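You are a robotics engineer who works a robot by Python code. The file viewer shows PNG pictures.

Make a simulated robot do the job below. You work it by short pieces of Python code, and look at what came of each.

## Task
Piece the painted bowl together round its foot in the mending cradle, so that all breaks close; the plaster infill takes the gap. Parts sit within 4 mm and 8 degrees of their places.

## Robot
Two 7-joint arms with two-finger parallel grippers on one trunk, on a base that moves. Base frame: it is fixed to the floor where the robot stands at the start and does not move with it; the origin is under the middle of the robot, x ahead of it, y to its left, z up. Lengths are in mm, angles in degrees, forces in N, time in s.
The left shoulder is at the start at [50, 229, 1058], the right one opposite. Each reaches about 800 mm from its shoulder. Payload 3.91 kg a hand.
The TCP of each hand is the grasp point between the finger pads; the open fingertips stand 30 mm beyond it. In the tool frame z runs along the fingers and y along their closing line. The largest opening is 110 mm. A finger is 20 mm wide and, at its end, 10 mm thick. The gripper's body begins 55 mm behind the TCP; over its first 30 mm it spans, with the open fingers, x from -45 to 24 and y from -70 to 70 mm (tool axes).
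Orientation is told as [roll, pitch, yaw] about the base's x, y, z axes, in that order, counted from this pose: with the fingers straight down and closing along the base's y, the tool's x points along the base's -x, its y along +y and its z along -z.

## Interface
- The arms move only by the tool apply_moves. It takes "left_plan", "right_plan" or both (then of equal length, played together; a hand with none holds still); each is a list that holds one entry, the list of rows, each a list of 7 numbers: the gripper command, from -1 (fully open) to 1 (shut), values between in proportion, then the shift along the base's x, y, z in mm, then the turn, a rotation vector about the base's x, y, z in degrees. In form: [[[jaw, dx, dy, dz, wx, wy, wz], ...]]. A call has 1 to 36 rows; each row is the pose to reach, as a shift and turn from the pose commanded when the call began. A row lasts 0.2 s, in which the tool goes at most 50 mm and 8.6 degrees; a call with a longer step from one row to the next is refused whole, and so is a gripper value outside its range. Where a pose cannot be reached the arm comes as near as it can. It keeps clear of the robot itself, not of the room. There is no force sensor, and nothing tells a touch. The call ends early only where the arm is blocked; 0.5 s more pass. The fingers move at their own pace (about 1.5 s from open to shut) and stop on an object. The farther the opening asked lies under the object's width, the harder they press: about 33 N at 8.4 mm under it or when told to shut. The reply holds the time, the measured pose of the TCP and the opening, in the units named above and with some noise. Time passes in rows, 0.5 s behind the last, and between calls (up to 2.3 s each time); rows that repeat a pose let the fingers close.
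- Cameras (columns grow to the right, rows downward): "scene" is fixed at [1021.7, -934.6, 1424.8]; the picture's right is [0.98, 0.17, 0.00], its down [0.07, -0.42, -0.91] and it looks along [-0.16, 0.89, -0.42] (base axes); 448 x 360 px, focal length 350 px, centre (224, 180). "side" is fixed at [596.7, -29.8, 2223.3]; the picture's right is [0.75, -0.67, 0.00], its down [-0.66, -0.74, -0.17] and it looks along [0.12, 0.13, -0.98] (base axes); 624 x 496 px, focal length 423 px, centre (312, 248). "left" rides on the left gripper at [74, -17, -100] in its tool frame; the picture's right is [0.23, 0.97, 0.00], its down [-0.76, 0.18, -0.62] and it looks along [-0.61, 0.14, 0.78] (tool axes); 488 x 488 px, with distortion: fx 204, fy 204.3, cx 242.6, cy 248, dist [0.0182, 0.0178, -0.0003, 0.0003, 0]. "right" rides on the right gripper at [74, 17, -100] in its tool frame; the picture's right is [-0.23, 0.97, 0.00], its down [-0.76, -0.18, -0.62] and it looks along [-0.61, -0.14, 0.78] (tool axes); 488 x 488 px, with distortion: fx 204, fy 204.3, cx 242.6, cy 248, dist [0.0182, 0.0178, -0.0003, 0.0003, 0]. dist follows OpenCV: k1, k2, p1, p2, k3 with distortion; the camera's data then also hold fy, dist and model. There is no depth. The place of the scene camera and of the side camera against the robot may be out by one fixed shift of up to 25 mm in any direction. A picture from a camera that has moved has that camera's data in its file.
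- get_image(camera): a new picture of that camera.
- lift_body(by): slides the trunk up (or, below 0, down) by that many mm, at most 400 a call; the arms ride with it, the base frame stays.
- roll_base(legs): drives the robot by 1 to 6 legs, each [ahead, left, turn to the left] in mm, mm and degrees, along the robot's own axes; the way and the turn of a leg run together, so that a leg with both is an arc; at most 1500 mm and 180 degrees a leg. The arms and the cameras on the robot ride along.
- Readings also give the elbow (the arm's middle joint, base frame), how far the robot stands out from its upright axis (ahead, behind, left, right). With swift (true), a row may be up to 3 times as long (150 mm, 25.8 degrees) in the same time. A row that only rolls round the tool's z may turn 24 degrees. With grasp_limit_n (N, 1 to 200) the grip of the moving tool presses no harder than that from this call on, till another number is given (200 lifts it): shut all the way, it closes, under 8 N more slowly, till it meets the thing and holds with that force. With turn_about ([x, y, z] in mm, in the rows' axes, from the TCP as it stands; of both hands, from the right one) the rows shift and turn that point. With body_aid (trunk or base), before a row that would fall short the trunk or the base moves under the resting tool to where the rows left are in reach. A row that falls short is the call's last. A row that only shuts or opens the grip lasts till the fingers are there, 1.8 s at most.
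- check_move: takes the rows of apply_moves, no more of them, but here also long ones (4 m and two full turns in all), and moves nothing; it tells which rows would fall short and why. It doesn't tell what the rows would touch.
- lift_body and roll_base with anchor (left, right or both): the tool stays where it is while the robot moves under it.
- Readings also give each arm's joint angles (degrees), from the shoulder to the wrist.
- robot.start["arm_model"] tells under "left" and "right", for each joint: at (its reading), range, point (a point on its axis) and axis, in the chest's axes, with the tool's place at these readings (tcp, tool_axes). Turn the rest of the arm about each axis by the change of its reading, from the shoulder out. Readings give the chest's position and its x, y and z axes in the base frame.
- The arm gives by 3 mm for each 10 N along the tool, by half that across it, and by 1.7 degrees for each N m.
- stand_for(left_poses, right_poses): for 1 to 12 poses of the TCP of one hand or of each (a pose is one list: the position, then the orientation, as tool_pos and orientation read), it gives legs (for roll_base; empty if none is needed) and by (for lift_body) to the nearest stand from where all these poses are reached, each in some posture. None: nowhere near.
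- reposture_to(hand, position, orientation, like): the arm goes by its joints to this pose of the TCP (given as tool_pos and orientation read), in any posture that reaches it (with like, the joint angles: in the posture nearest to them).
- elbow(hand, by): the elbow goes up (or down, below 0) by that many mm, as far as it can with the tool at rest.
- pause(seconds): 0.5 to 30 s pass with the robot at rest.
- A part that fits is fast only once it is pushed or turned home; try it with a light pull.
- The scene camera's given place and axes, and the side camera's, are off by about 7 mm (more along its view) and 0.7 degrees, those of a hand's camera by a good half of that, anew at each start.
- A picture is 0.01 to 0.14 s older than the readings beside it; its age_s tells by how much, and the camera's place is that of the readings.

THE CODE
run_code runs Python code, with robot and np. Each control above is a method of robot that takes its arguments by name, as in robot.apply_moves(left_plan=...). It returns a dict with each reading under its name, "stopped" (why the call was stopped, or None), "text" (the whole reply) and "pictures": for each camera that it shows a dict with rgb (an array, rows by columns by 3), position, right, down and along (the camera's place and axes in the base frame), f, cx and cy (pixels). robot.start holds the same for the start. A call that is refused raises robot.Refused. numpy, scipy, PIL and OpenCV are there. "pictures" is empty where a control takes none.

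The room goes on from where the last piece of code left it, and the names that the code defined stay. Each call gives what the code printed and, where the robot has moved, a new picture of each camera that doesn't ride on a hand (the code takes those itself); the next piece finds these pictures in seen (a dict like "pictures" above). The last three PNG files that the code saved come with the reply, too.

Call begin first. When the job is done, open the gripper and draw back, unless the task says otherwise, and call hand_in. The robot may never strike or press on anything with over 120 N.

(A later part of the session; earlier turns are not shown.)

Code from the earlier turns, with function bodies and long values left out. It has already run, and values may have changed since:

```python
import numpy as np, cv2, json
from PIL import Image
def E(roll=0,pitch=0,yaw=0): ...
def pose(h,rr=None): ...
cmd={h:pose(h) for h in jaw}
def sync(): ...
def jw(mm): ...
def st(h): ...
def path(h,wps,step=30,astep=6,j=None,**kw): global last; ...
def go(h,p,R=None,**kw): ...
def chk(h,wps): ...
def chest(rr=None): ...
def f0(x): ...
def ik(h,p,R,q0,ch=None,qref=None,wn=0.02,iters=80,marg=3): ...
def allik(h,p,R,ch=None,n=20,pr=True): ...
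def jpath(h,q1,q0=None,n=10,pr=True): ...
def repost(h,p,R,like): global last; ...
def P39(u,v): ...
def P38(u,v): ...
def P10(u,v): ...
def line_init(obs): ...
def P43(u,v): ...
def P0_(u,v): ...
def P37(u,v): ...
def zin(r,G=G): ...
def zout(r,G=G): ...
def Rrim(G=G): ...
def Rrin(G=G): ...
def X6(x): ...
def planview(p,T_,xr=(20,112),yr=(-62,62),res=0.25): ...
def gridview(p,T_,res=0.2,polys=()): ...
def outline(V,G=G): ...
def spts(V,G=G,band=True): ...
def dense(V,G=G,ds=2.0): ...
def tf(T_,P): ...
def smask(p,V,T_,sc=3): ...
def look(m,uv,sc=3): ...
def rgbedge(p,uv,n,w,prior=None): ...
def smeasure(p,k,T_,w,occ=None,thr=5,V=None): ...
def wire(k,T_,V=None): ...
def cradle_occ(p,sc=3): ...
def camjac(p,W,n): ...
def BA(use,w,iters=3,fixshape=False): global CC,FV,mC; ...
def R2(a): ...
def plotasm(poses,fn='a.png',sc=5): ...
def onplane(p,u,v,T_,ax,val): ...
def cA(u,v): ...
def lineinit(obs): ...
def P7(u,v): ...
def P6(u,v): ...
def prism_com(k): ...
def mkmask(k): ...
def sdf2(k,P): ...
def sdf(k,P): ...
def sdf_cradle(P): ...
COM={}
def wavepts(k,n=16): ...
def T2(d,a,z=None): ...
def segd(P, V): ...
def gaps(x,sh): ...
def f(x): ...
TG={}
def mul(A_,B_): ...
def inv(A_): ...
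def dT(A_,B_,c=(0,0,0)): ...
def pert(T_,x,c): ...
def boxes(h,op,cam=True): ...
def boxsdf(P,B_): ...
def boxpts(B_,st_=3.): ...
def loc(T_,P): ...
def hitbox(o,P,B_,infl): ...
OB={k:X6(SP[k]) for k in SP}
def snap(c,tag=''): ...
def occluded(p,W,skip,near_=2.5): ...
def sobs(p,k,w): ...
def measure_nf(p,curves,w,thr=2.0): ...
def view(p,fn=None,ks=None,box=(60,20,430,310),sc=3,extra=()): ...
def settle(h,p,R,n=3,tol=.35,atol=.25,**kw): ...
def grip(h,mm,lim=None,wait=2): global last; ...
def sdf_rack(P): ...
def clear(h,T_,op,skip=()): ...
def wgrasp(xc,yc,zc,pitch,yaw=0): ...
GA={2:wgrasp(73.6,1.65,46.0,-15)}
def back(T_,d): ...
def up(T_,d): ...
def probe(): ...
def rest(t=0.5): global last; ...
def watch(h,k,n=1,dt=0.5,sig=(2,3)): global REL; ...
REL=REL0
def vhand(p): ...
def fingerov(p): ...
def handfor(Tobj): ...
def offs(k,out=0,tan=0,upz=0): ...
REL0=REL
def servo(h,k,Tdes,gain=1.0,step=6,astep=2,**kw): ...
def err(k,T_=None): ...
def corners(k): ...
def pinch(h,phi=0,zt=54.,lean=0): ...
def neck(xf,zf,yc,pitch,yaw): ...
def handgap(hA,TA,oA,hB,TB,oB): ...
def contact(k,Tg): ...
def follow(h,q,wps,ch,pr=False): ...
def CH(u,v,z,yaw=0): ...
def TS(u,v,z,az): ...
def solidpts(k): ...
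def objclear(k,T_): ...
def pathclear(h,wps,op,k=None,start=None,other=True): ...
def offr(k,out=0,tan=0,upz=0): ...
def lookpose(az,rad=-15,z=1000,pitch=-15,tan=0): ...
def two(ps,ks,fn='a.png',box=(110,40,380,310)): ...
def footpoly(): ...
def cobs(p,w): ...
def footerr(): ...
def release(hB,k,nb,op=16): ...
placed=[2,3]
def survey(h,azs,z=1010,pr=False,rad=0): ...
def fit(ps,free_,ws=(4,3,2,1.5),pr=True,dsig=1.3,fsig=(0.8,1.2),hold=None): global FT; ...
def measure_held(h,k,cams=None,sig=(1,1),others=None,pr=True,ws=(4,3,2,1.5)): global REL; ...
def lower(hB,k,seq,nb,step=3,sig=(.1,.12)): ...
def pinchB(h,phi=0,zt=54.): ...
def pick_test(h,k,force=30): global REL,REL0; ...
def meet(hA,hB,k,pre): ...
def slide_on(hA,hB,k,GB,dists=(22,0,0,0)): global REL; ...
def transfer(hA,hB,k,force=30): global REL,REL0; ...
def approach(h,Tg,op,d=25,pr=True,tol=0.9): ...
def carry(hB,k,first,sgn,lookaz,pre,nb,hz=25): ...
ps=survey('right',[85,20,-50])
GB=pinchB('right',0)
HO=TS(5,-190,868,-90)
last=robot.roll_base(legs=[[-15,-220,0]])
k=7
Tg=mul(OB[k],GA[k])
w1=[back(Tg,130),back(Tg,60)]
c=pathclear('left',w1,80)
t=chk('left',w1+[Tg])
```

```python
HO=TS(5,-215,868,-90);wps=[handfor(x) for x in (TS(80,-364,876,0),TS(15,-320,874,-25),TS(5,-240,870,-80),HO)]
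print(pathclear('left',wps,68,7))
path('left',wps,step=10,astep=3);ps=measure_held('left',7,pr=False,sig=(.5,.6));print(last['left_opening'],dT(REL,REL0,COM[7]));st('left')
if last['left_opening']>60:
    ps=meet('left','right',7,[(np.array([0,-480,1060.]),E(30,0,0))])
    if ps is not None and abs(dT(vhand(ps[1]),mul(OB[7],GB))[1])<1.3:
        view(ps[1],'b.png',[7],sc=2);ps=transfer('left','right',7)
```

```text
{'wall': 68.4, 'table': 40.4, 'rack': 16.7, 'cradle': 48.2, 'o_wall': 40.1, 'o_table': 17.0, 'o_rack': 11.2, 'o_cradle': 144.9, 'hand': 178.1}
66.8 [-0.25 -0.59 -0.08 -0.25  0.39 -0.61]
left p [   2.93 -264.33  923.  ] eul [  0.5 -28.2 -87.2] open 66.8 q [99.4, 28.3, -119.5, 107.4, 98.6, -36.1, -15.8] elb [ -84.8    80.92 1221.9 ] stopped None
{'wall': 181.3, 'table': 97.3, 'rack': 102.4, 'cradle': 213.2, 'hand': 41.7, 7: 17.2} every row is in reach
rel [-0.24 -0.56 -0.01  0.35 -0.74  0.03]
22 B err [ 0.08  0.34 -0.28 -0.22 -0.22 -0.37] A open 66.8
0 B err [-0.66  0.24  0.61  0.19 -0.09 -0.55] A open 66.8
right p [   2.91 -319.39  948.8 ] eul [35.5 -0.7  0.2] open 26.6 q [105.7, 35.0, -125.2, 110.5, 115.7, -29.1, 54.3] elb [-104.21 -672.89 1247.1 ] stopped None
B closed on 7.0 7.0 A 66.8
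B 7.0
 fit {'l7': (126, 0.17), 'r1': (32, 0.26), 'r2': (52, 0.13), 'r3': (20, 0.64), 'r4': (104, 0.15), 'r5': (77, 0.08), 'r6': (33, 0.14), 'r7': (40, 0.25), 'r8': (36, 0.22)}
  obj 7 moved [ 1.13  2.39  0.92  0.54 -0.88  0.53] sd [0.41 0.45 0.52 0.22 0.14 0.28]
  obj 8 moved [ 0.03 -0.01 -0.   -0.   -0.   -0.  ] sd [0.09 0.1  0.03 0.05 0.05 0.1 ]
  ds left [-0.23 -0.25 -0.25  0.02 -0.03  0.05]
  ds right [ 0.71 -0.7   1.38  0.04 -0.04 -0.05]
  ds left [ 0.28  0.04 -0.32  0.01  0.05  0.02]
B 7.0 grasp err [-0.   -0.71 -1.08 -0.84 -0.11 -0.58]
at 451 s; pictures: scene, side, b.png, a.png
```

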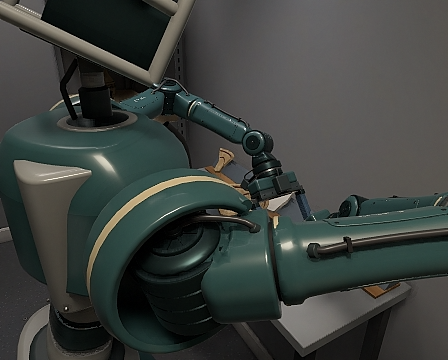

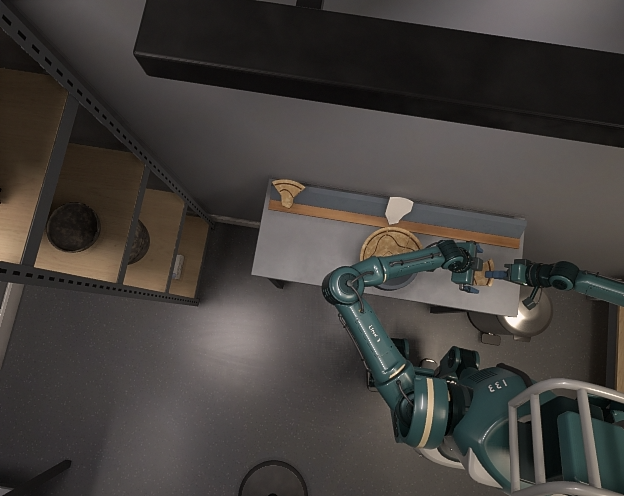

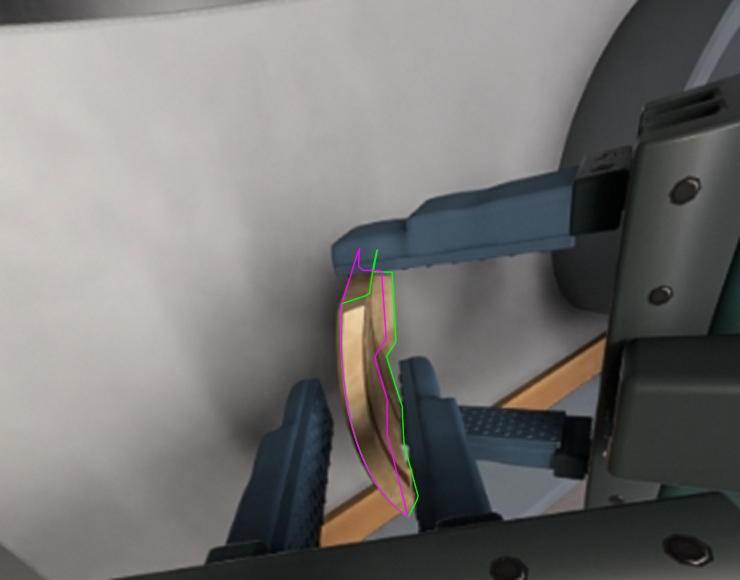

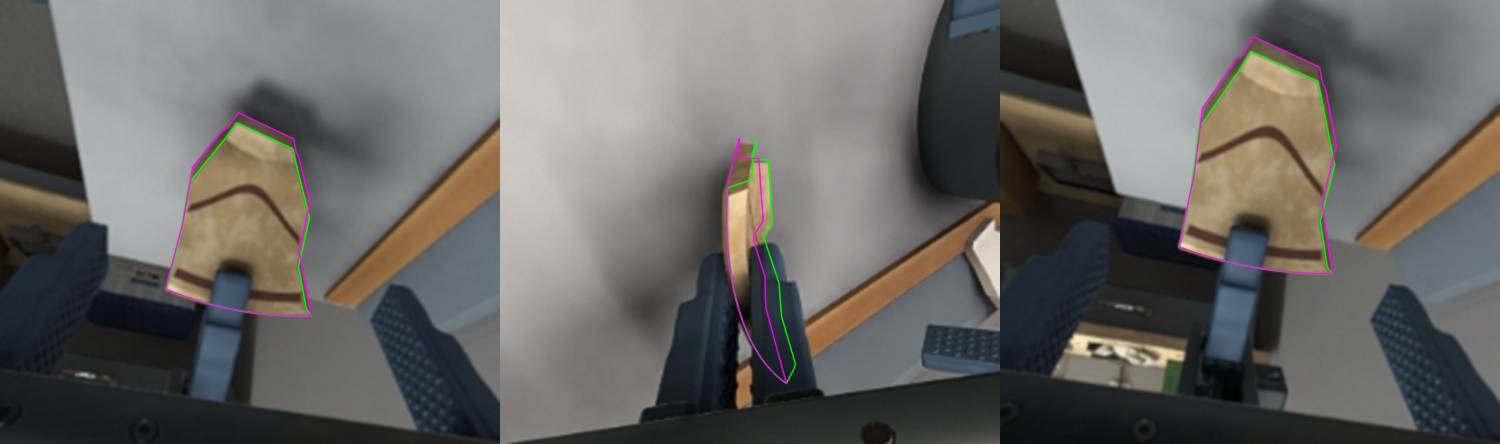

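```python
w=[(cmd['left'][0]+[0,30,60],E(0,-25,-90)),(np.array([10,110,1060.]),E(0,-15,-95))];print(pathclear('left',w,110),chk('left',w));path('left',w,step=25)
ps=carry('right',7,[TS(0,-215,955,-90),TS(-10,-60,955,-110)],-1,-100,[],[3])
if ps is not None:
    ps=lower('right',7,[(4.5,-3,11),(2.6,-1.8,5)],[3]);two(ps,[7])
```

```text
{'wall': 145.6, 'table': 120.1, 'rack': 112.4, 'cradle': 104.7, 'hand': 68.0} every row is in reach
{'wall': 182.2, 'table': 77.5, 'rack': 103.3, 'cradle': 29.5, 'o_wall': 177.9, 'o_table': 29.3, 'o_rack': 75.6, 'o_cradle': 12.8, 'hand': 168.3, 'o_3': 5.8} every row is in reach
right p [ -42.71 -104.63  970.2 ] eul [ 38.2  -0.6 -26.8] open 7.0 q [63.6, 2.9, -80.7, 104.3, 44.2, -71.3, 124.3] elb [ -81.11 -504.79 1058.5 ] stopped None
{'wall': 137.0, 'table': 107.4, 'rack': 99.7, 'cradle': 51.2, 'hand': 65.4} every row is in reach
left p [ 15.85  -1.53 990.6 ] eul [   0.2  -15.1 -100. ] open 110.1 q [107.0, 63.8, -114.8, 105.8, 108.3, -71.6, -63.9] elb [-214.01  218.79 1230.3 ] stopped None
[ 3.33 -4.05 24.7   0.28 -0.03 -4.72] [ 0.15  0.47 -0.17  0.3  -0.02  0.06]
(4.5, -3, 11) err [ 5.32 -3.08  9.72 -0.19 -0.15 -0.32] rel [ 0.2   0.57 -0.17  0.34 -0.03  0.09] foot [-1.96  0.25 -0.19]
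      {3: [-1.06, -0.52, -0.48, -0.07, 1.71, -0.17]} {'o_cradle': 0.83, 'o_3': 2.32}
(2.6, -1.8, 5) err [ 2.89 -2.36  5.65 -0.08  0.32  0.22] rel [ 0.23  0.66 -0.2   0.39  0.01  0.13] foot [-1.97  0.29 -0.23]
      {3: [-1.11, -0.55, -0.46, -0.04, 1.59, -0.26]} {'o_cradle': 0.17, 'o_3': 1.44}
at 467 s; pictures: scene, side, a.png
```

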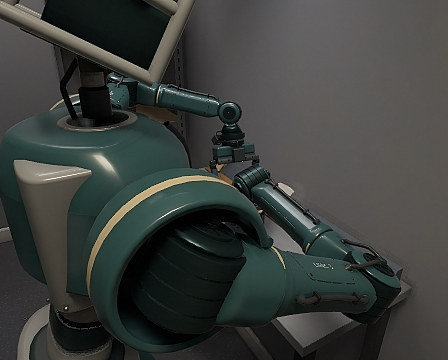

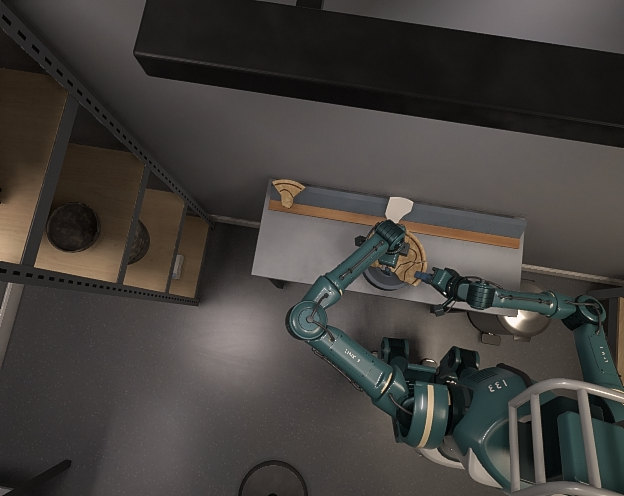

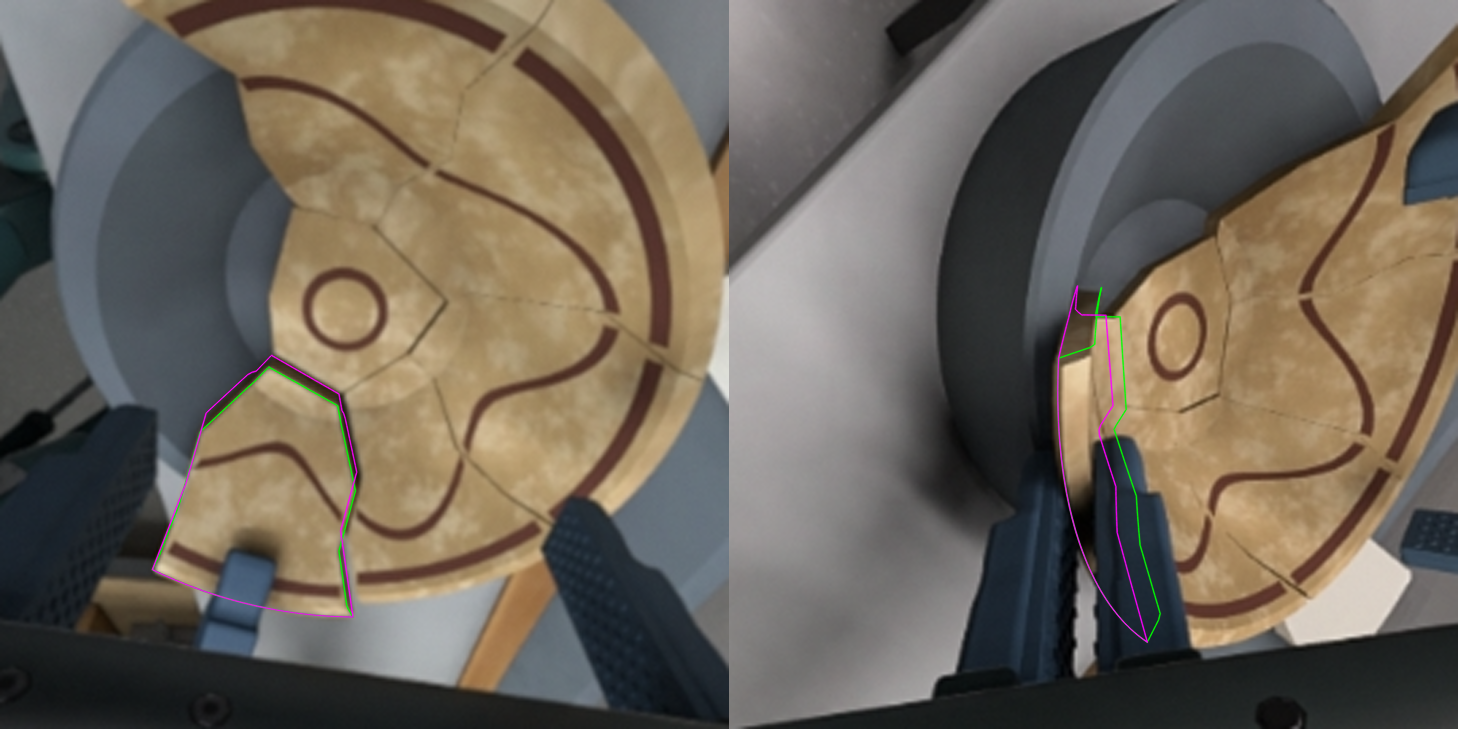

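```python
ps=lower('right',7,[(0.7,-0.3,1.8)],[3,2,5,6],step=1.5)
for it in range(3):
    e=err(7)
    if 0.0<e[1]<0.9 and e[2]<1.3 and e[0]<0.4: break
    ps=lower('right',7,[(0.0,0.4,0.7)],[3,2,5,6],step=1)
two(ps,[])
```

```text
(0.7, -0.3, 1.8) err [ 0.18 -0.4   2.34  0.45  0.09  0.31] rel [ 0.31  0.72 -0.25  0.43  0.02  0.19] foot [-1.73  0.38  0.29]
      {3: [-1.08, -0.21, -0.33, -0.15, 1.38, -0.13], 2: [-0.61, 0.22, -0.05, -0.12, 0.41, 0.28], 5: [-0.29, -0.25, 0.01, 0.24, 0.69, -0.41], 6: [-0.1, -0.62, 0.19, -0.4, -0.06, -0.99]} {'o_cradle': 0.56, 'o_3': -0.64}
(0.0, 0.4, 0.7) err [ 0.17  0.47  1.62 -0.08  0.28  0.17] rel [ 0.36  0.8  -0.3   0.47  0.06  0.22] foot [-1.38  0.6   0.01]
      {3: [-0.85, 0.27, -0.07, -0.39, 1.1, 0.07], 2: [-0.52, 0.28, -0.11, -0.13, 0.41, 0.4], 5: [-0.21, -0.24, 0.03, 0.24, 0.64, -0.36], 6: [-0.02, -0.57, 0.31, -0.73, -0.72, -1.2]} {'o_cradle': 0.62, 'o_3': -0.78}
(0.0, 0.4, 0.7) err [-0.04  0.34  1.14  0.11  0.15 -0.03] rel [ 0.42  0.84 -0.35  0.5   0.12  0.26] foot [-1.37  0.66 -0.1 ]
      {3: [-0.9, 0.33, -0.18, -0.4, 0.99, 0.12], 2: [-0.6, 0.29, -0.12, -0.14, 0.39, 0.44], 5: [-0.31, -0.13, 0.05, 0.22, 0.53, -0.28], 6: [-0.01, -0.49, 0.31, -0.17, -0.02, -0.38]} {'o_cradle': 0.49, 'o_3': -0.7}
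at 470 s; pictures: scene, side, a.png
```

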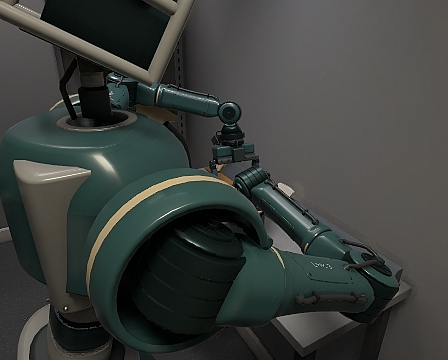

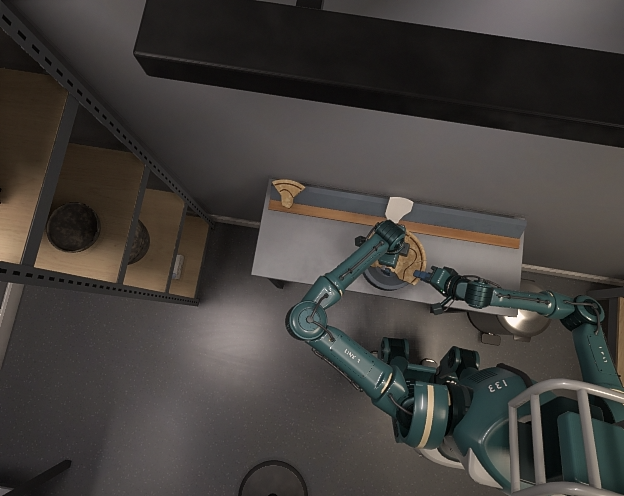

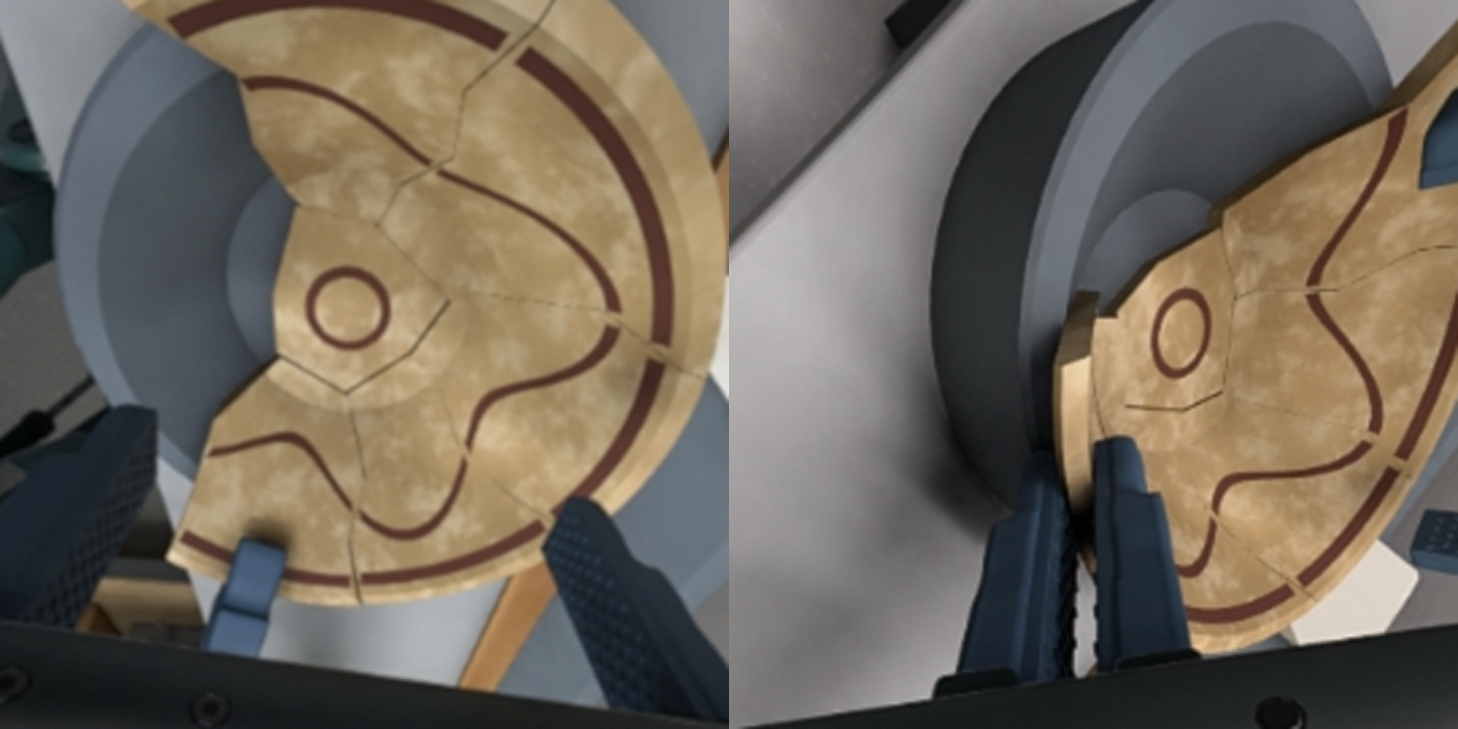

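```python
ps=release('right',7,[3,2]);placed.append(7)
go('right',(-40,-380,1080),E(20,-10,0))
ps=survey('left',[-100,-30,40])
Image.fromarray(np.hstack([view(p,None,[],(100,30,390,300),1.72) for p in ps])).save('b.png')
k=1;GB=pinchB('right',4);Tg=mul(OB[1],GA[1]);HO=TS(5,255,870,-90)
print(clear('left',Tg,51),handgap('left',GA[k],52,'right',GB,26),clear('right',mul(HO,GB),26),clear('right',mul(TG[1],GB),16))
for ch in (CH(-480,60,1130),CH(-480,120,1180),CH(-500,120,1100),CH(-460,150,1130),CH(-520,60,1130),CH(-480,200,1130)):
    a=follow('left',np.array([99,69,-79,114,104,-89,47.]),[back(Tg,100),Tg,mul(TS(20,320,872,-15),GA[k]),mul(HO,GA[k]),lookpose(-130,-10,990,-15)],ch)
    b=follow('right',np.array([99,69,-79,114,104,-89,47.]),[back(mul(HO,GB),90),mul(HO,GB),mul(up(HO,80),GB),mul(up(TG[k],80),GB),mul(TG[k],GB),back(mul(TG[k],GB),60)],ch)
    print(ch[0],a,b)
```

```text
open 16.2
7 [-0.19  0.59  0.04  0.14 -1.31  0.69]
3 [-0.88  0.38 -0.17 -0.44  0.88  0.18]
2 [-0.65  0.31 -0.04 -0.05  0.47  0.47]
foot [-1.34  0.63 -0.01]
2 [-0.31  0.19 -0.14 -0.18  0.78  0.53] toe [-0.8  -0.27  0.37] rim [ 0.12  0.56 -0.54]
3 [-0.51  0.45 -0.09 -0.15  0.92  0.44] toe [-1.11  0.03  0.58] rim [-0.06  0.68 -0.42]
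5 [-0.15 -0.27 -0.17  0.17  0.78 -0.19] toe [-0.66 -0.03  0.36] rim [ 0.29 -0.44 -0.48]
6 [-0.03 -0.61  0.12 -0.13  0.22 -0.35] toe [-0.15 -0.47  0.25] rim [ 0.11 -0.68  0.02]
7 [-0.1   0.87  0.22 -0.18  0.01  0.72] toe [-0.08  0.29  0.23] rim [-0.18  1.28  0.19]
foot [-1.25  0.53  0.05]
{'wall': 58.5, 'table': 15.9, 'rack': 0.6, 'cradle': 217.8, 1: 5.0} 18.847146147980595 {'wall': 166.9, 'table': 58.4, 'rack': 93.6, 'cradle': 35.8, 5: 19.4, 6: 17.2} {'wall': 288.7, 'table': 57.9, 'rack': 176.5, 'cradle': 4.7, 7: 12.9}
[-480.   60. 1130.] (24, np.int64(6), 136, array([ 91.58,   3.14, -83.76,  63.95, 102.62, -90.91, -68.28])) (-32, np.int64(4), 69, array([  63.87,   42.98,  -61.21,  144.  ,   50.17, -101.98,  160.57]))
[-480.  120. 1180.] (14, np.int64(2), 136, array([ 86.04,  -8.6 , -83.74,  51.04,  96.78, -87.87, -70.66])) (-60, np.int64(4), 69, array([ 44.97,  61.67, -54.59, 144.  ,  42.14, -85.45, 149.76]))
[-500.  120. 1100.] (10, np.int64(2), 136, array([ 95.59, -13.4 , -82.45,  38.51, 103.21, -94.75, -76.17])) (-18, np.int64(4), 69, array([ 78.56,  62.71, -66.04, 144.  ,  64.83, -85.22, 153.13]))
[-460.  150. 1130.] (10, np.int64(2), 136, array([ 92.13, -12.8 , -83.5 ,  49.67, 101.51, -90.09, -66.8 ])) (-113, np.int64(4), 69, array([ 68.42,  78.17, -63.71, 144.  ,  60.53, -76.74, 150.98]))
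[-520.   60. 1130.] (20, np.int64(2), 136, array([ 91.7 ,  -2.95, -82.87,  47.69, 101.26, -93.41, -78.17])) (4, np.int64(4), 69, array([ 65.51,  43.72, -62.  , 140.04,  50.41, -96.33, 155.17]))
[-480.  200. 1130.] (-150, np.int64(2), 147, array([ 94.06, -23.  , -81.6 ,  12.26,  99.54, -92.84, -82.96])) (-54, np.int64(4), 69, array([ 71.47,  89.18, -67.82, 144.  ,  66.11, -65.15, 137.97]))
at 485 s; pictures: scene, side, b.png
```

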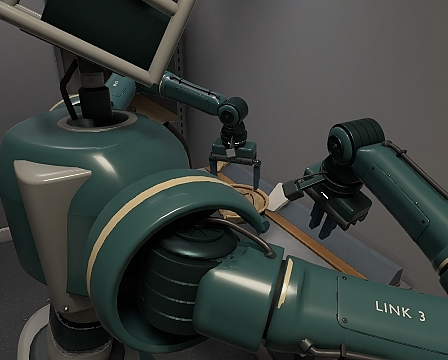

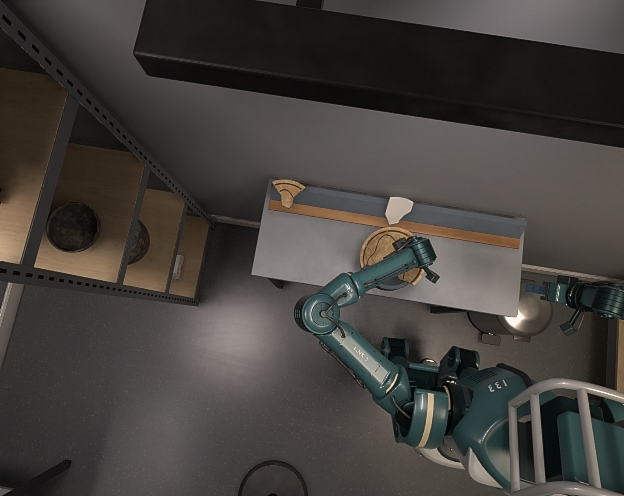

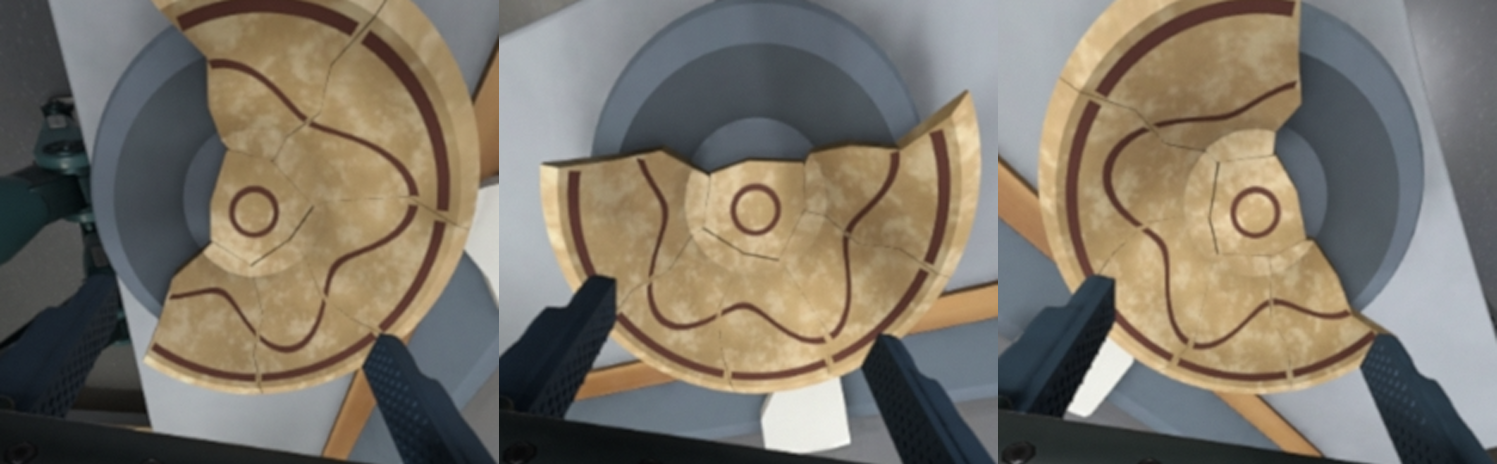

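```python
HO=TS(5,275,872,-90)
for ch in (CH(-400,60,1130),CH(-400,100,1130),CH(-420,100,1130)):
    a=follow('left',np.array([99,69,-79,114,104,-89,47.]),[back(Tg,100),Tg,mul(TS(20,320,872,-15),GA[k]),mul(HO,GA[k]),back(mul(HO,GA[k]),80)],ch)
    b=follow('right',np.array([99,69,-79,114,104,-89,47.]),[back(mul(HO,GB),90),mul(HO,GB),mul(up(HO,80),GB)],ch)
    print(ch[0],a[:3],b[:3])
for ch in (CH(-560,-40,1130),CH(-560,-100,1130),CH(-540,-120,1130),CH(-580,0,1130),CH(-560,-100,1050)):
    a=follow('left',np.array([99,69,-79,114,104,-89,47.]),[lookpose(-90,-10,990,-15),lookpose(-135,-10,990,-15)],ch)
    b=follow('right',np.array([99,69,-79,114,104,-89,47.]),[mul(TS(-40,0,955,-90),GB),mul(up(TG[k],80),GB),mul(TG[k],GB),back(mul(TG[k],GB),60)],ch)
    print(ch[0],a,b)
```

```text
[-400.   60. 1130.] (27, np.int64(4), 136) (29, np.int64(4), 69)
[-400.  100. 1130.] (27, np.int64(4), 136) (29, np.int64(4), 69)
[-420.  100. 1130.] (28, np.int64(6), 136) (30, np.int64(4), 69)
[-560.  -40. 1130.] (18, np.int64(6), 92, array([ 92.24,   5.88, -84.17,  44.11, 102.21, -97.37, -95.06])) (11, np.int64(7), 20, array([  67.1 ,   21.11,  -65.61,  122.81,   42.1 , -101.59,  155.25]))
[-560. -100. 1130.] (17, np.int64(6), 92, array([ 92.39,  15.31, -85.19,  51.36, 103.35, -97.8 , -97.17])) (9, np.int64(7), 20, array([  66.48,    9.01,  -66.63,  114.47,   36.84, -104.51,  155.62]))
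[-540. -120. 1130.] (18, np.int64(6), 92, array([ 92.51,  22.1 , -85.83,  61.68, 104.66, -96.8 , -93.72])) (5, np.int64(7), 20, array([  65.06,    4.32,  -67.11,  114.61,   34.21, -108.1 ,  157.37]))
[-580.    0. 1130.] (7, np.int64(4), 92, array([  93.62,  -14.42,  -81.34,    9.02,   97.02,  -99.98, -109.77])) (16, np.int64(7), 20, array([ 69.06,  30.05, -65.78, 123.36,  46.45, -95.05, 152.08]))
[-560. -100. 1050.] (10, np.int64(6), 92, array([ 100.94,   12.46,  -85.9 ,   45.07,  108.28, -104.68,  -98.13])) (7, np.int64(7), 20, array([ 91.18,  12.15, -73.62, 111.82,  59.86, -97.72, 165.46]))
at 485 s; pictures: none, as the robot has not moved
```

```python
go('left',(20,-50,1100),E(0,-10,0));go('right',(-20,-480,1110),E(15,-10,0))
last=robot.lift_body(by=-45);sync();print(chest()[0])
c_=chest()[0];last=robot.roll_base(legs=[[float(-410-c_[0]),float(80-c_[1]),0]]);sync();print(chest()[0],last['stopped']);st('right');st('left')
k=1;Tg=mul(OB[k],GA[k]);w1=[back(Tg,120),back(Tg,60)];c=pathclear('left',w1,51);t=chk('left',w1+[Tg]);print(c,t)
if min(c.values())>12 and 'every' in t:
    path('left',w1,j=jw(51));p=approach('left',Tg,51);view(p,'b.png',[k],extra=fingerov(p));st('left')
```

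```text
[-412.67 -280.2  1146.2 ]
[-411.15   84.66 1146.9 ] None
right p [ -21.22 -115.99 1065.4 ] eul [ 14.8 -10.1  -0.1] open 16.2 q [82.1, 60.6, -60.1, 123.4, 97.6, -93.5, 62.1] elb [-193.01 -408.01 1134.3 ] stopped None
left p [  21.54  314.14 1056.  ] eul [  0.1 -10.1  -0.2] open 110.1 q [125.2, 53.3, -114.2, 114.6, 101.9, -80.7, 56.9] elb [-193.68  550.65 1258.9 ] stopped None
{'wall': 75.0, 'table': 73.6, 'rack': 48.8, 'cradle': 186.4, 'hand': 337.1} every row is in reach
hand err 25 [ 2.01 -1.03  0.34 -0.11  0.19 -0.06]
hand err 6 [-1.03 -0.11 -0.25  0.1  -0.16 -0.07]
hand err 0 [ 0.01 -0.74  0.02  0.07 -0.12 -0.22]
left p [144.19 341.72 898.2 ] eul [  0.1 -16.2   0.8] open 50.4 q [102.4, 43.8, -120.1, 90.3, 86.3, -57.6, 49.0] elb [-129.52  515.13 1184.5 ] stopped None
at 499 s; pictures: scene, side, b.png
```

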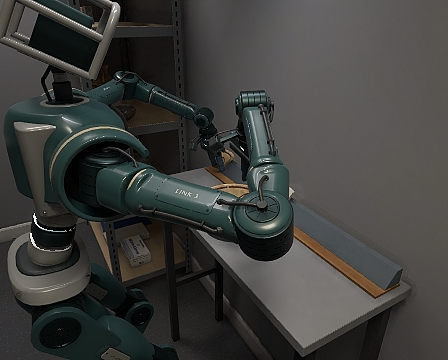

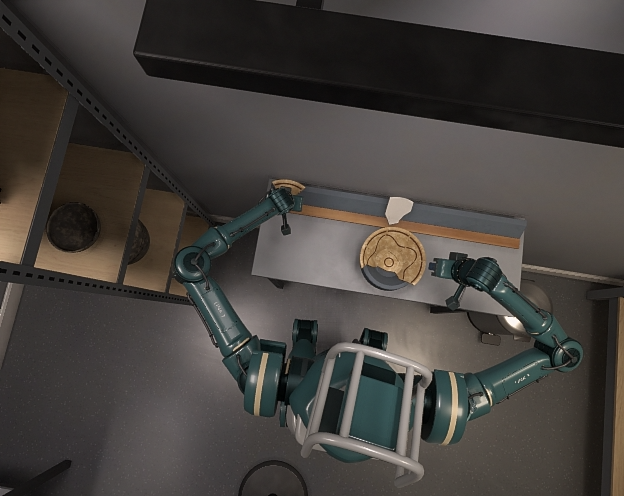

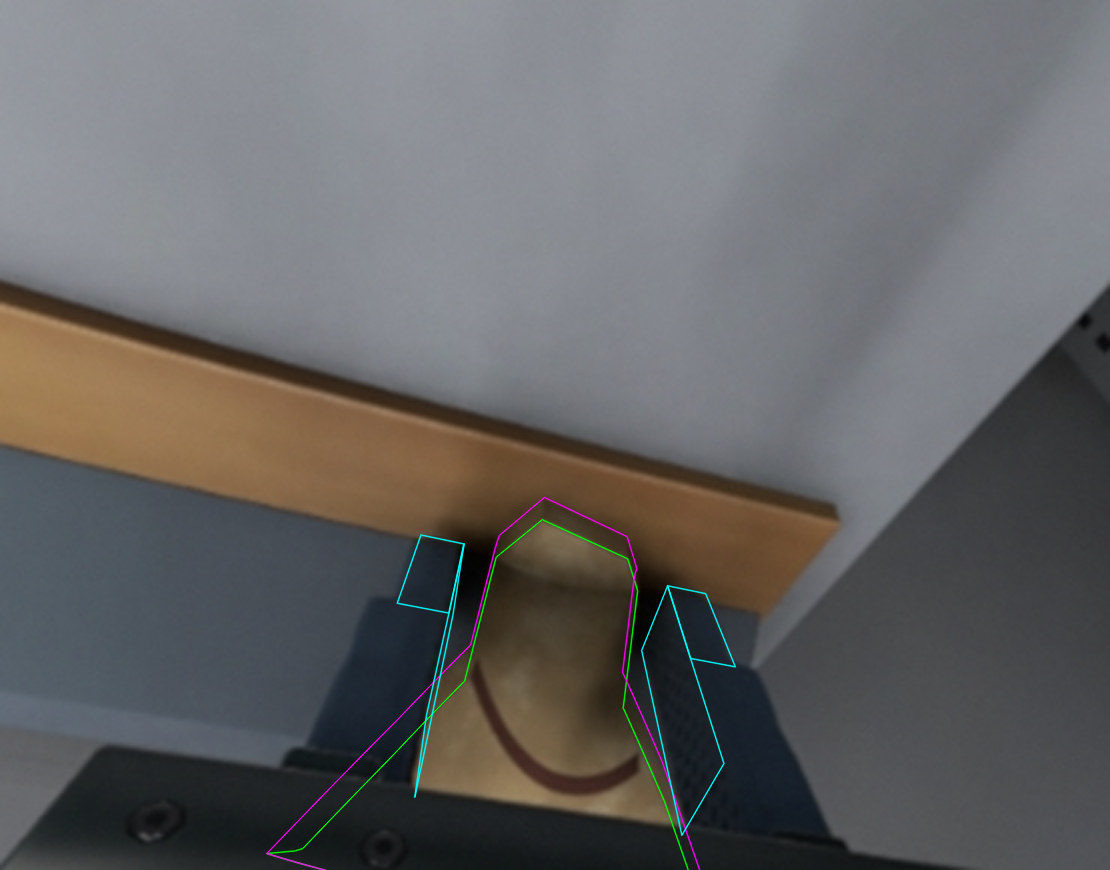

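```python
pick_test('left',1)
wps=[handfor(x) for x in (TS(80,340,874,0),TS(15,310,872,-25),HO)]
print(pathclear('left',wps,40,1),chk('left',wps))
```

```text
closed on 37.4
closed open 37.4 in-hand [-0.2  -0.9  -0.39 -0.15  0.38  0.11] vs rack [-0.09 -2.06  0.23  0.04  0.7  -0.1 ]
lifted open 37.4 in-hand [-0.02 -0.83 -0.48 -0.28  0.39  0.12] vs rack [-1.93 -1.15  2.24 -0.12  0.63 -0.02]
shaken open 37.4 in-hand [-0.04 -0.85 -0.49 -0.33  0.54  0.14] vs rack [-3.28 -1.96  3.93 -0.19  0.87 -0.1 ]
{'wall': 72.8, 'table': 26.8, 'rack': 18.3, 'cradle': 127.4, 'o_wall': 37.3, 'o_table': 18.5, 'o_rack': 10.8, 'o_cradle': 91.2, 'hand': 305.5} every row is in reach
at 504 s; pictures: scene, side, a.png
```

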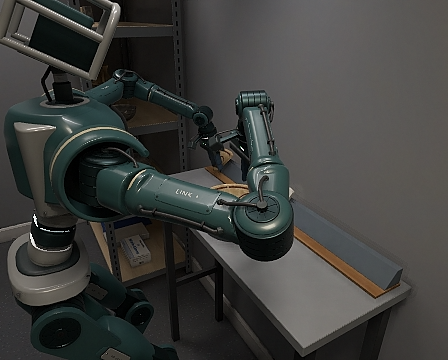

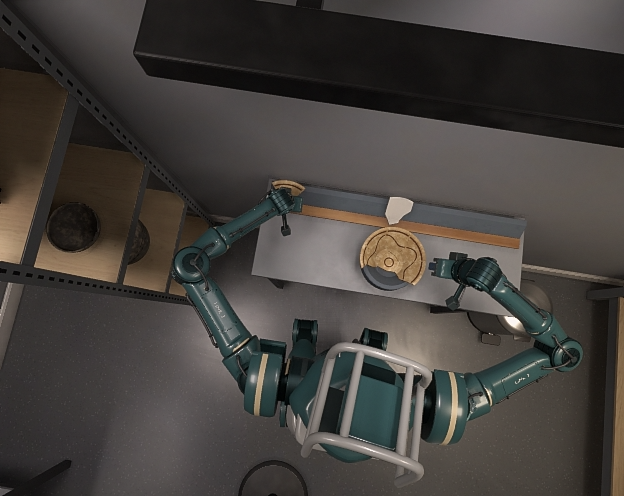

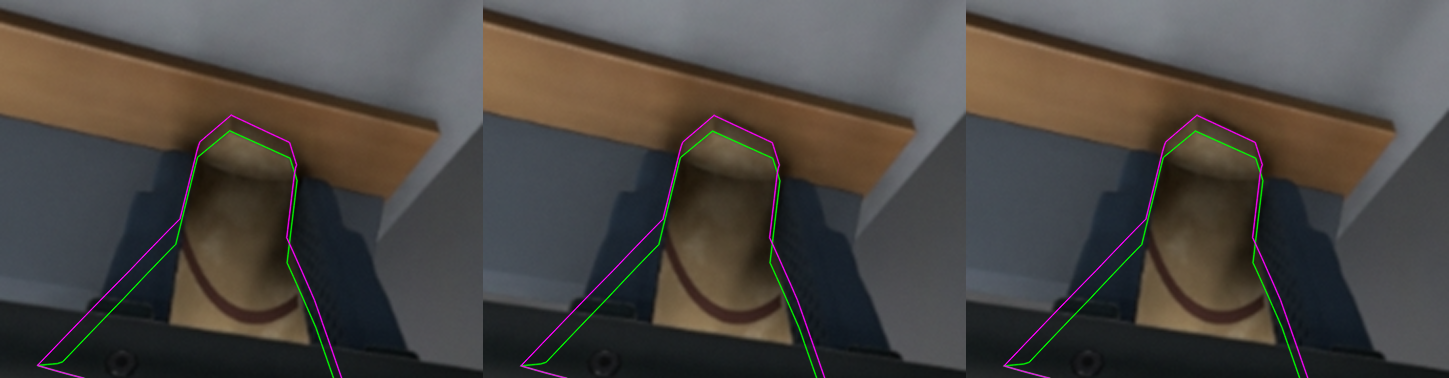

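```python
path('left',wps,step=10,astep=3);ps=measure_held('left',1,pr=False,sig=(.5,.6));print(last['left_opening'],dT(REL,REL0,COM[1]));st('left')
if last['left_opening']>33:
    ps=meet('left','right',1,[(np.array([0,0,1065.]),E(30,0,0))])
    if ps is not None and abs(dT(vhand(ps[1]),mul(OB[1],GB))[1])<1.3:
        view(ps[1],'b.png',[1],sc=2);ps=transfer('left','right',1)
```

```text
37.4 [ 0.03 -0.79 -0.54 -0.38  0.6   0.07]
left p [  6.22 232.68 912.2 ] eul [  0.5 -16.4 -89. ] open 37.4 q [103.2, 47.8, -116.6, 113.1, 100.0, -56.4, -30.0] elb [-144.94  531.47 1190.8 ] stopped None
{'wall': 163.9, 'table': 100.1, 'rack': 94.9, 'cradle': 51.1, 'hand': 30.8, 1: 17.2, 6: 21.0} every row is in reach
rel [-0.07 -0.75 -0.44 -0.65 -0.27 -0.1 ]
22 B err [ 0.23 -0.18  0.07  0.53  0.02 -0.56] A open 37.4
0 B err [ 1.33  0.79 -1.03  0.15 -0.36 -0.09] A open 37.4
0 B err [ 1.68 -0.75  0.32 -0.63 -0.26 -0.61] A open 37.4
0 B err [ 0.01  0.57 -0.57  0.17  0.19 -0.18] A open 37.4
right p [ 15.42 170.41 949.5 ] eul [36.9  1.3  3.6] open 26.0 q [69.2, 17.6, -72.6, 96.0, 84.9, -67.9, 69.1] elb [ -75.72 -218.42 1043.5 ] stopped None
B closed on 7.2 7.2 A 37.4
B 7.2
 fit {'l1': (157, 0.15), 'l4': (54, 0.19), 'r1': (37, 0.18), 'l2': (37, 0.15), 'l5': (10, 0.9), 'l6': (16, 0.23), 'l7': (55, 0.21), 'l0': (17, 0.18)}
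  obj 1 moved [ 1.18 -1.36 -1.12 -0.99  0.15 -0.95] sd [0.36 0.28 0.28 0.16 0.18 0.2 ]
  obj 8 moved [0. 0. 0. 0. 0. 0.] sd [0.1  0.1  0.03 0.05 0.05 0.1 ]
  ds left [ 0.14 -0.22  0.85 -0.06  0.01  0.06]
  ds right [-0.28 -0.7  -0.72  0.   -0.06  0.02]
  ds left [ 0.61  0.39  0.58 -0.01  0.02 -0.01]
B 7.2 grasp err [-0.41 -0.01 -1.25 -0.69  0.24  0.43]
at 531 s; pictures: scene, side, b.png, a.png
```

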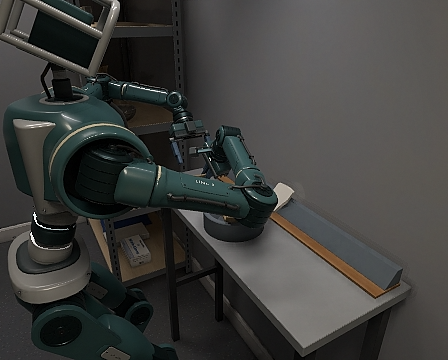

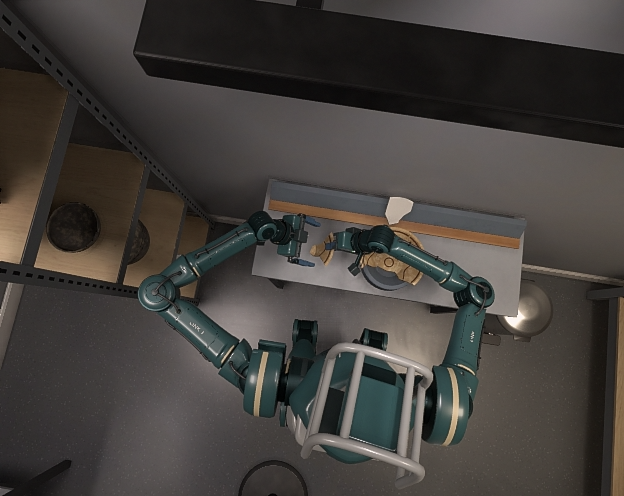

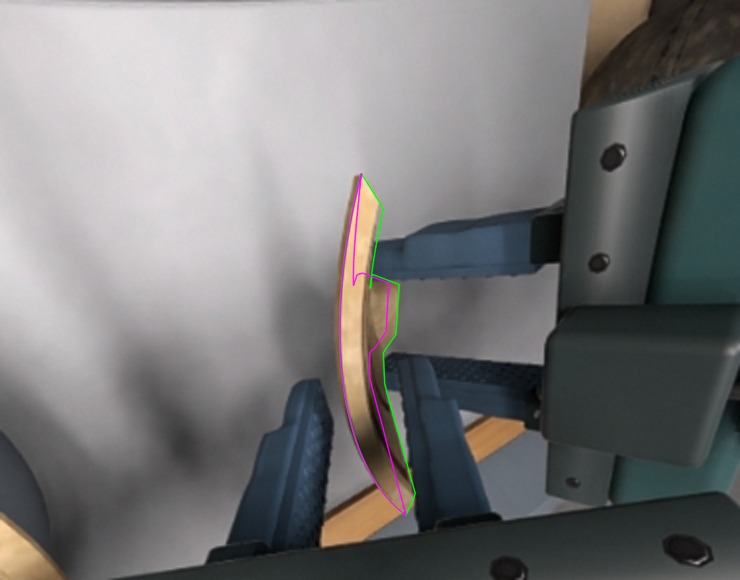

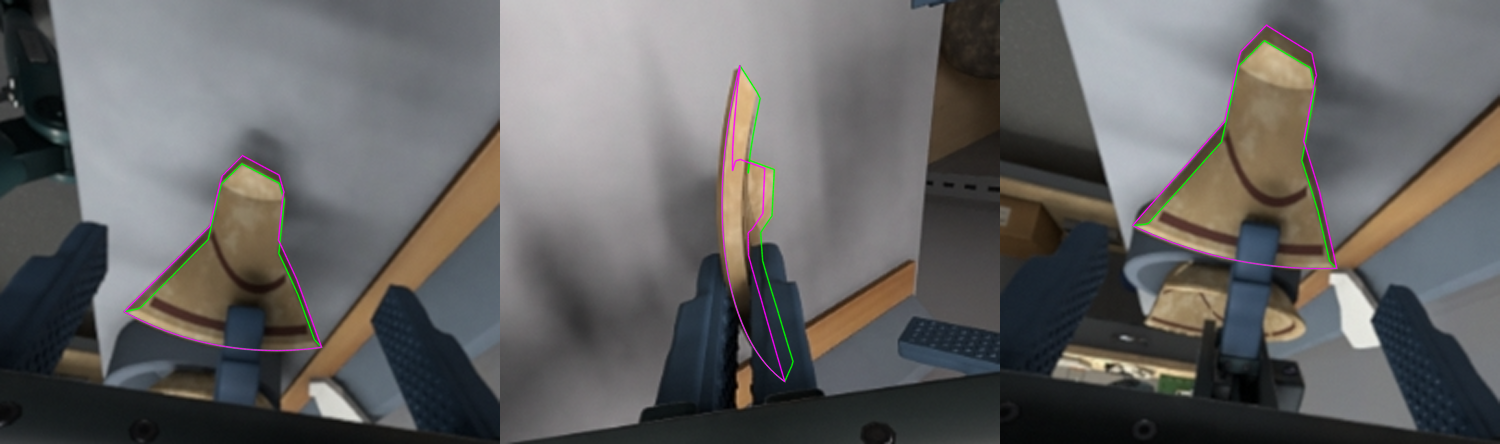

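```python
go('left',(40,330,1070),E(0,-15,-80))
wps=[handfor(x) for x in (TS(5,270,958,-90),TS(-10,30,958,-105))];c=pathclear('right',wps,8,1);t=chk('right',wps);print(c,t)
path('right',wps,step=15,astep=3);st('right')
last=robot.elbow(hand='right',by=60);st('right');cmd['right']=pose('right')
c_=chest()[0];last=robot.roll_base(legs=[[float(-560-c_[0]),float(-10-c_[1]),0]],anchor='right');sync();print(chest()[0],last['stopped']);st('right');st('left')
OB[1]=mul(pose('right'),REL)
wps=[handfor(x) for x in [offr(1,0,-8,85),offr(1,3,-6,25),TG[1]]];print(chk('right',wps+[back(wps[-1],60)]));follow('right',np.array(last['right_joint angles']),wps,chest(),True)
```

```text
{'wall': 165.0, 'table': 76.8, 'rack': 93.9, 'cradle': 59.5, 'o_wall': 170.1, 'o_table': 29.6, 'o_rack': 72.8, 'o_cradle': 50.8, 'hand': 109.7, 'o_6': 20.6, 'o_5': 24.2} every row is in reach
right p [ -27.95  -72.73 1033.9 ] eul [ 37.9   0.5 -11. ] open 7.2 q [65.2, 64.9, -53.6, 125.2, 103.6, -71.8, 68.2] elb [-220.41 -419.25 1095.9 ] stopped None
right p [ -28.87  -74.17 1033.4 ] eul [ 38.3   0.5 -11.1] open 7.2 q [92.4, 69.3, -85.7, 125.4, 110.7, -59.8, 64.0] elb [-232.13 -425.92 1156.6 ] stopped None
[-561.7    -8.05 1140.6 ] None
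right p [ -30.2   -70.75 1035.1 ] eul [ 38.3   0.4 -11.1] open 7.2 q [94.0, 37.7, -87.9, 88.8, 112.4, -61.1, 58.4] elb [-253.59 -410.3  1157.3 ] stopped None
left p [-110.23  238.09 1068.6 ] eul [  0.  -15.  -79.8] open 110.3 q [120.6, 57.7, -109.0, 102.5, 116.2, -81.7, -37.6] elb [-353.33  474.25 1229.3 ] stopped None
every row is in reach
[ 92.  26. -85. 117.  57. -87. 170.] 0.0 elbow [-223. -354. 1154.] wrist [-212.  -54. 1179.]
[ 72.  26. -76. 118.  42. -92. 162.] 0.0 elbow [-235. -354. 1058.] wrist [-213.  -61. 1119.]
[ 64.  28. -72. 118.  38. -88. 153.] 0.0 elbow [-254. -367. 1024.] wrist [-205.  -79. 1094.]
at 543 s; pictures: scene, side
```

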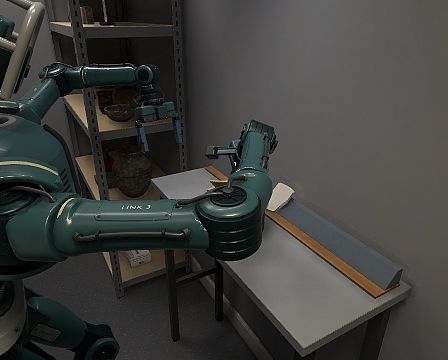

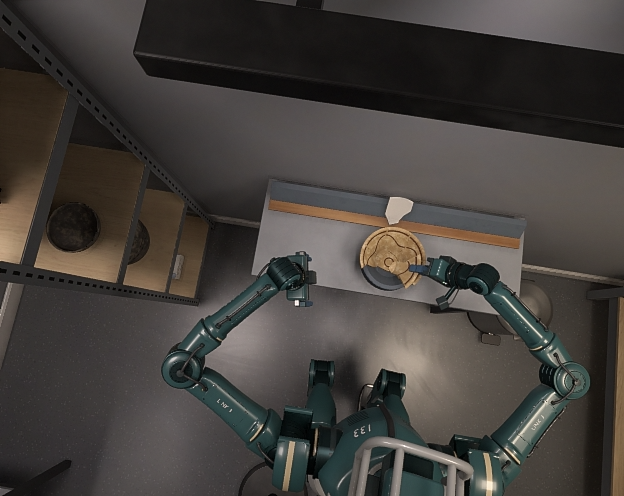

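```python
wps=[handfor(x) for x in [offs(1,2,-6,88),offs(1,4,-5,25)]];c=pathclear('right',wps,8,1);print(c)
if min(c.values())>2.5 and path('right',wps,step=12,astep=3):
    st('right');OB[1]=mul(pose('right'),REL)
    for az in(-135,-125,-115):
        w2=[(np.array([0,100,1050.]),E(0,-15,-100)),lookpose(az,0,995,-12,10)];c=pathclear('left',w2,110);t=chk('left',w2);print(az,c,t)
        if min(c.values())>10 and 'every' in t: path('left',w2,step=25);break
    st('left')
    ps=measure_held('right',1,['left','right'],sig=(.3,.3),others={7:(.3,.4)},pr=False);print(err(1),dT(REL,REL0,COM[1]))
    ps=lower('right',1,[(5,-2.5,11),(3,-1.5,5.5)],[7]);two(ps,[1])
```

```text
{'wall': 225.1, 'table': 86.3, 'rack': 143.9, 'cradle': 30.1, 'o_wall': 217.0, 'o_table': 40.4, 'o_rack': 122.8, 'o_cradle': 10.5, 'hand': 152.3, 'o_7': 6.4, 7: 22.0}
right p [-99.03 -38.38 969.  ] eul [ 38.1   0.4 -72.6] open 7.2 q [95.7, 29.6, -99.6, 119.5, 53.0, -72.2, 171.3] elb [-232.39 -372.31 1162.7 ] stopped None
-135 {'wall': 125.2, 'table': 112.6, 'rack': 104.9, 'cradle': 56.4, 'hand': 49.3} every row is in reach
left p [  8.94 -17.61 995.5 ] eul [  -0.2  -11.9 -135. ] open 110.3 q [98.4, -3.7, -102.4, 36.5, 117.2, -90.6, -96.1] elb [-207.82  183.37 1181.  ] stopped None
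[ 6.19 -4.29 26.24 -0.06 -0.44  0.08] [ 0.92 -0.51  1.03 -0.09 -0.25  0.28]
(5, -2.5, 11) err [ 4.82 -1.71 11.89 -0.01 -0.35  0.1 ] rel [ 0.99 -0.53  1.16 -0.09 -0.28  0.26] foot [-1.39  0.51 -0.  ]
      {7: [-0.02, 0.53, 0.29, -0.29, -0.04, 0.58]} {'o_cradle': 2.68, 'o_7': 3.02}
(3, -1.5, 5.5) err [ 2.72 -2.03  5.41 -0.02  0.37 -0.01] rel [ 1.04 -0.55  1.23 -0.09 -0.33  0.25] foot [-1.36  0.49  0.5 ]
      {7: [-0.05, 0.53, 0.35, -0.32, -0.08, 0.58]} {'o_cradle': 0.48, 'o_7': 2.88}
at 556 s; pictures: scene, side, a.png
```

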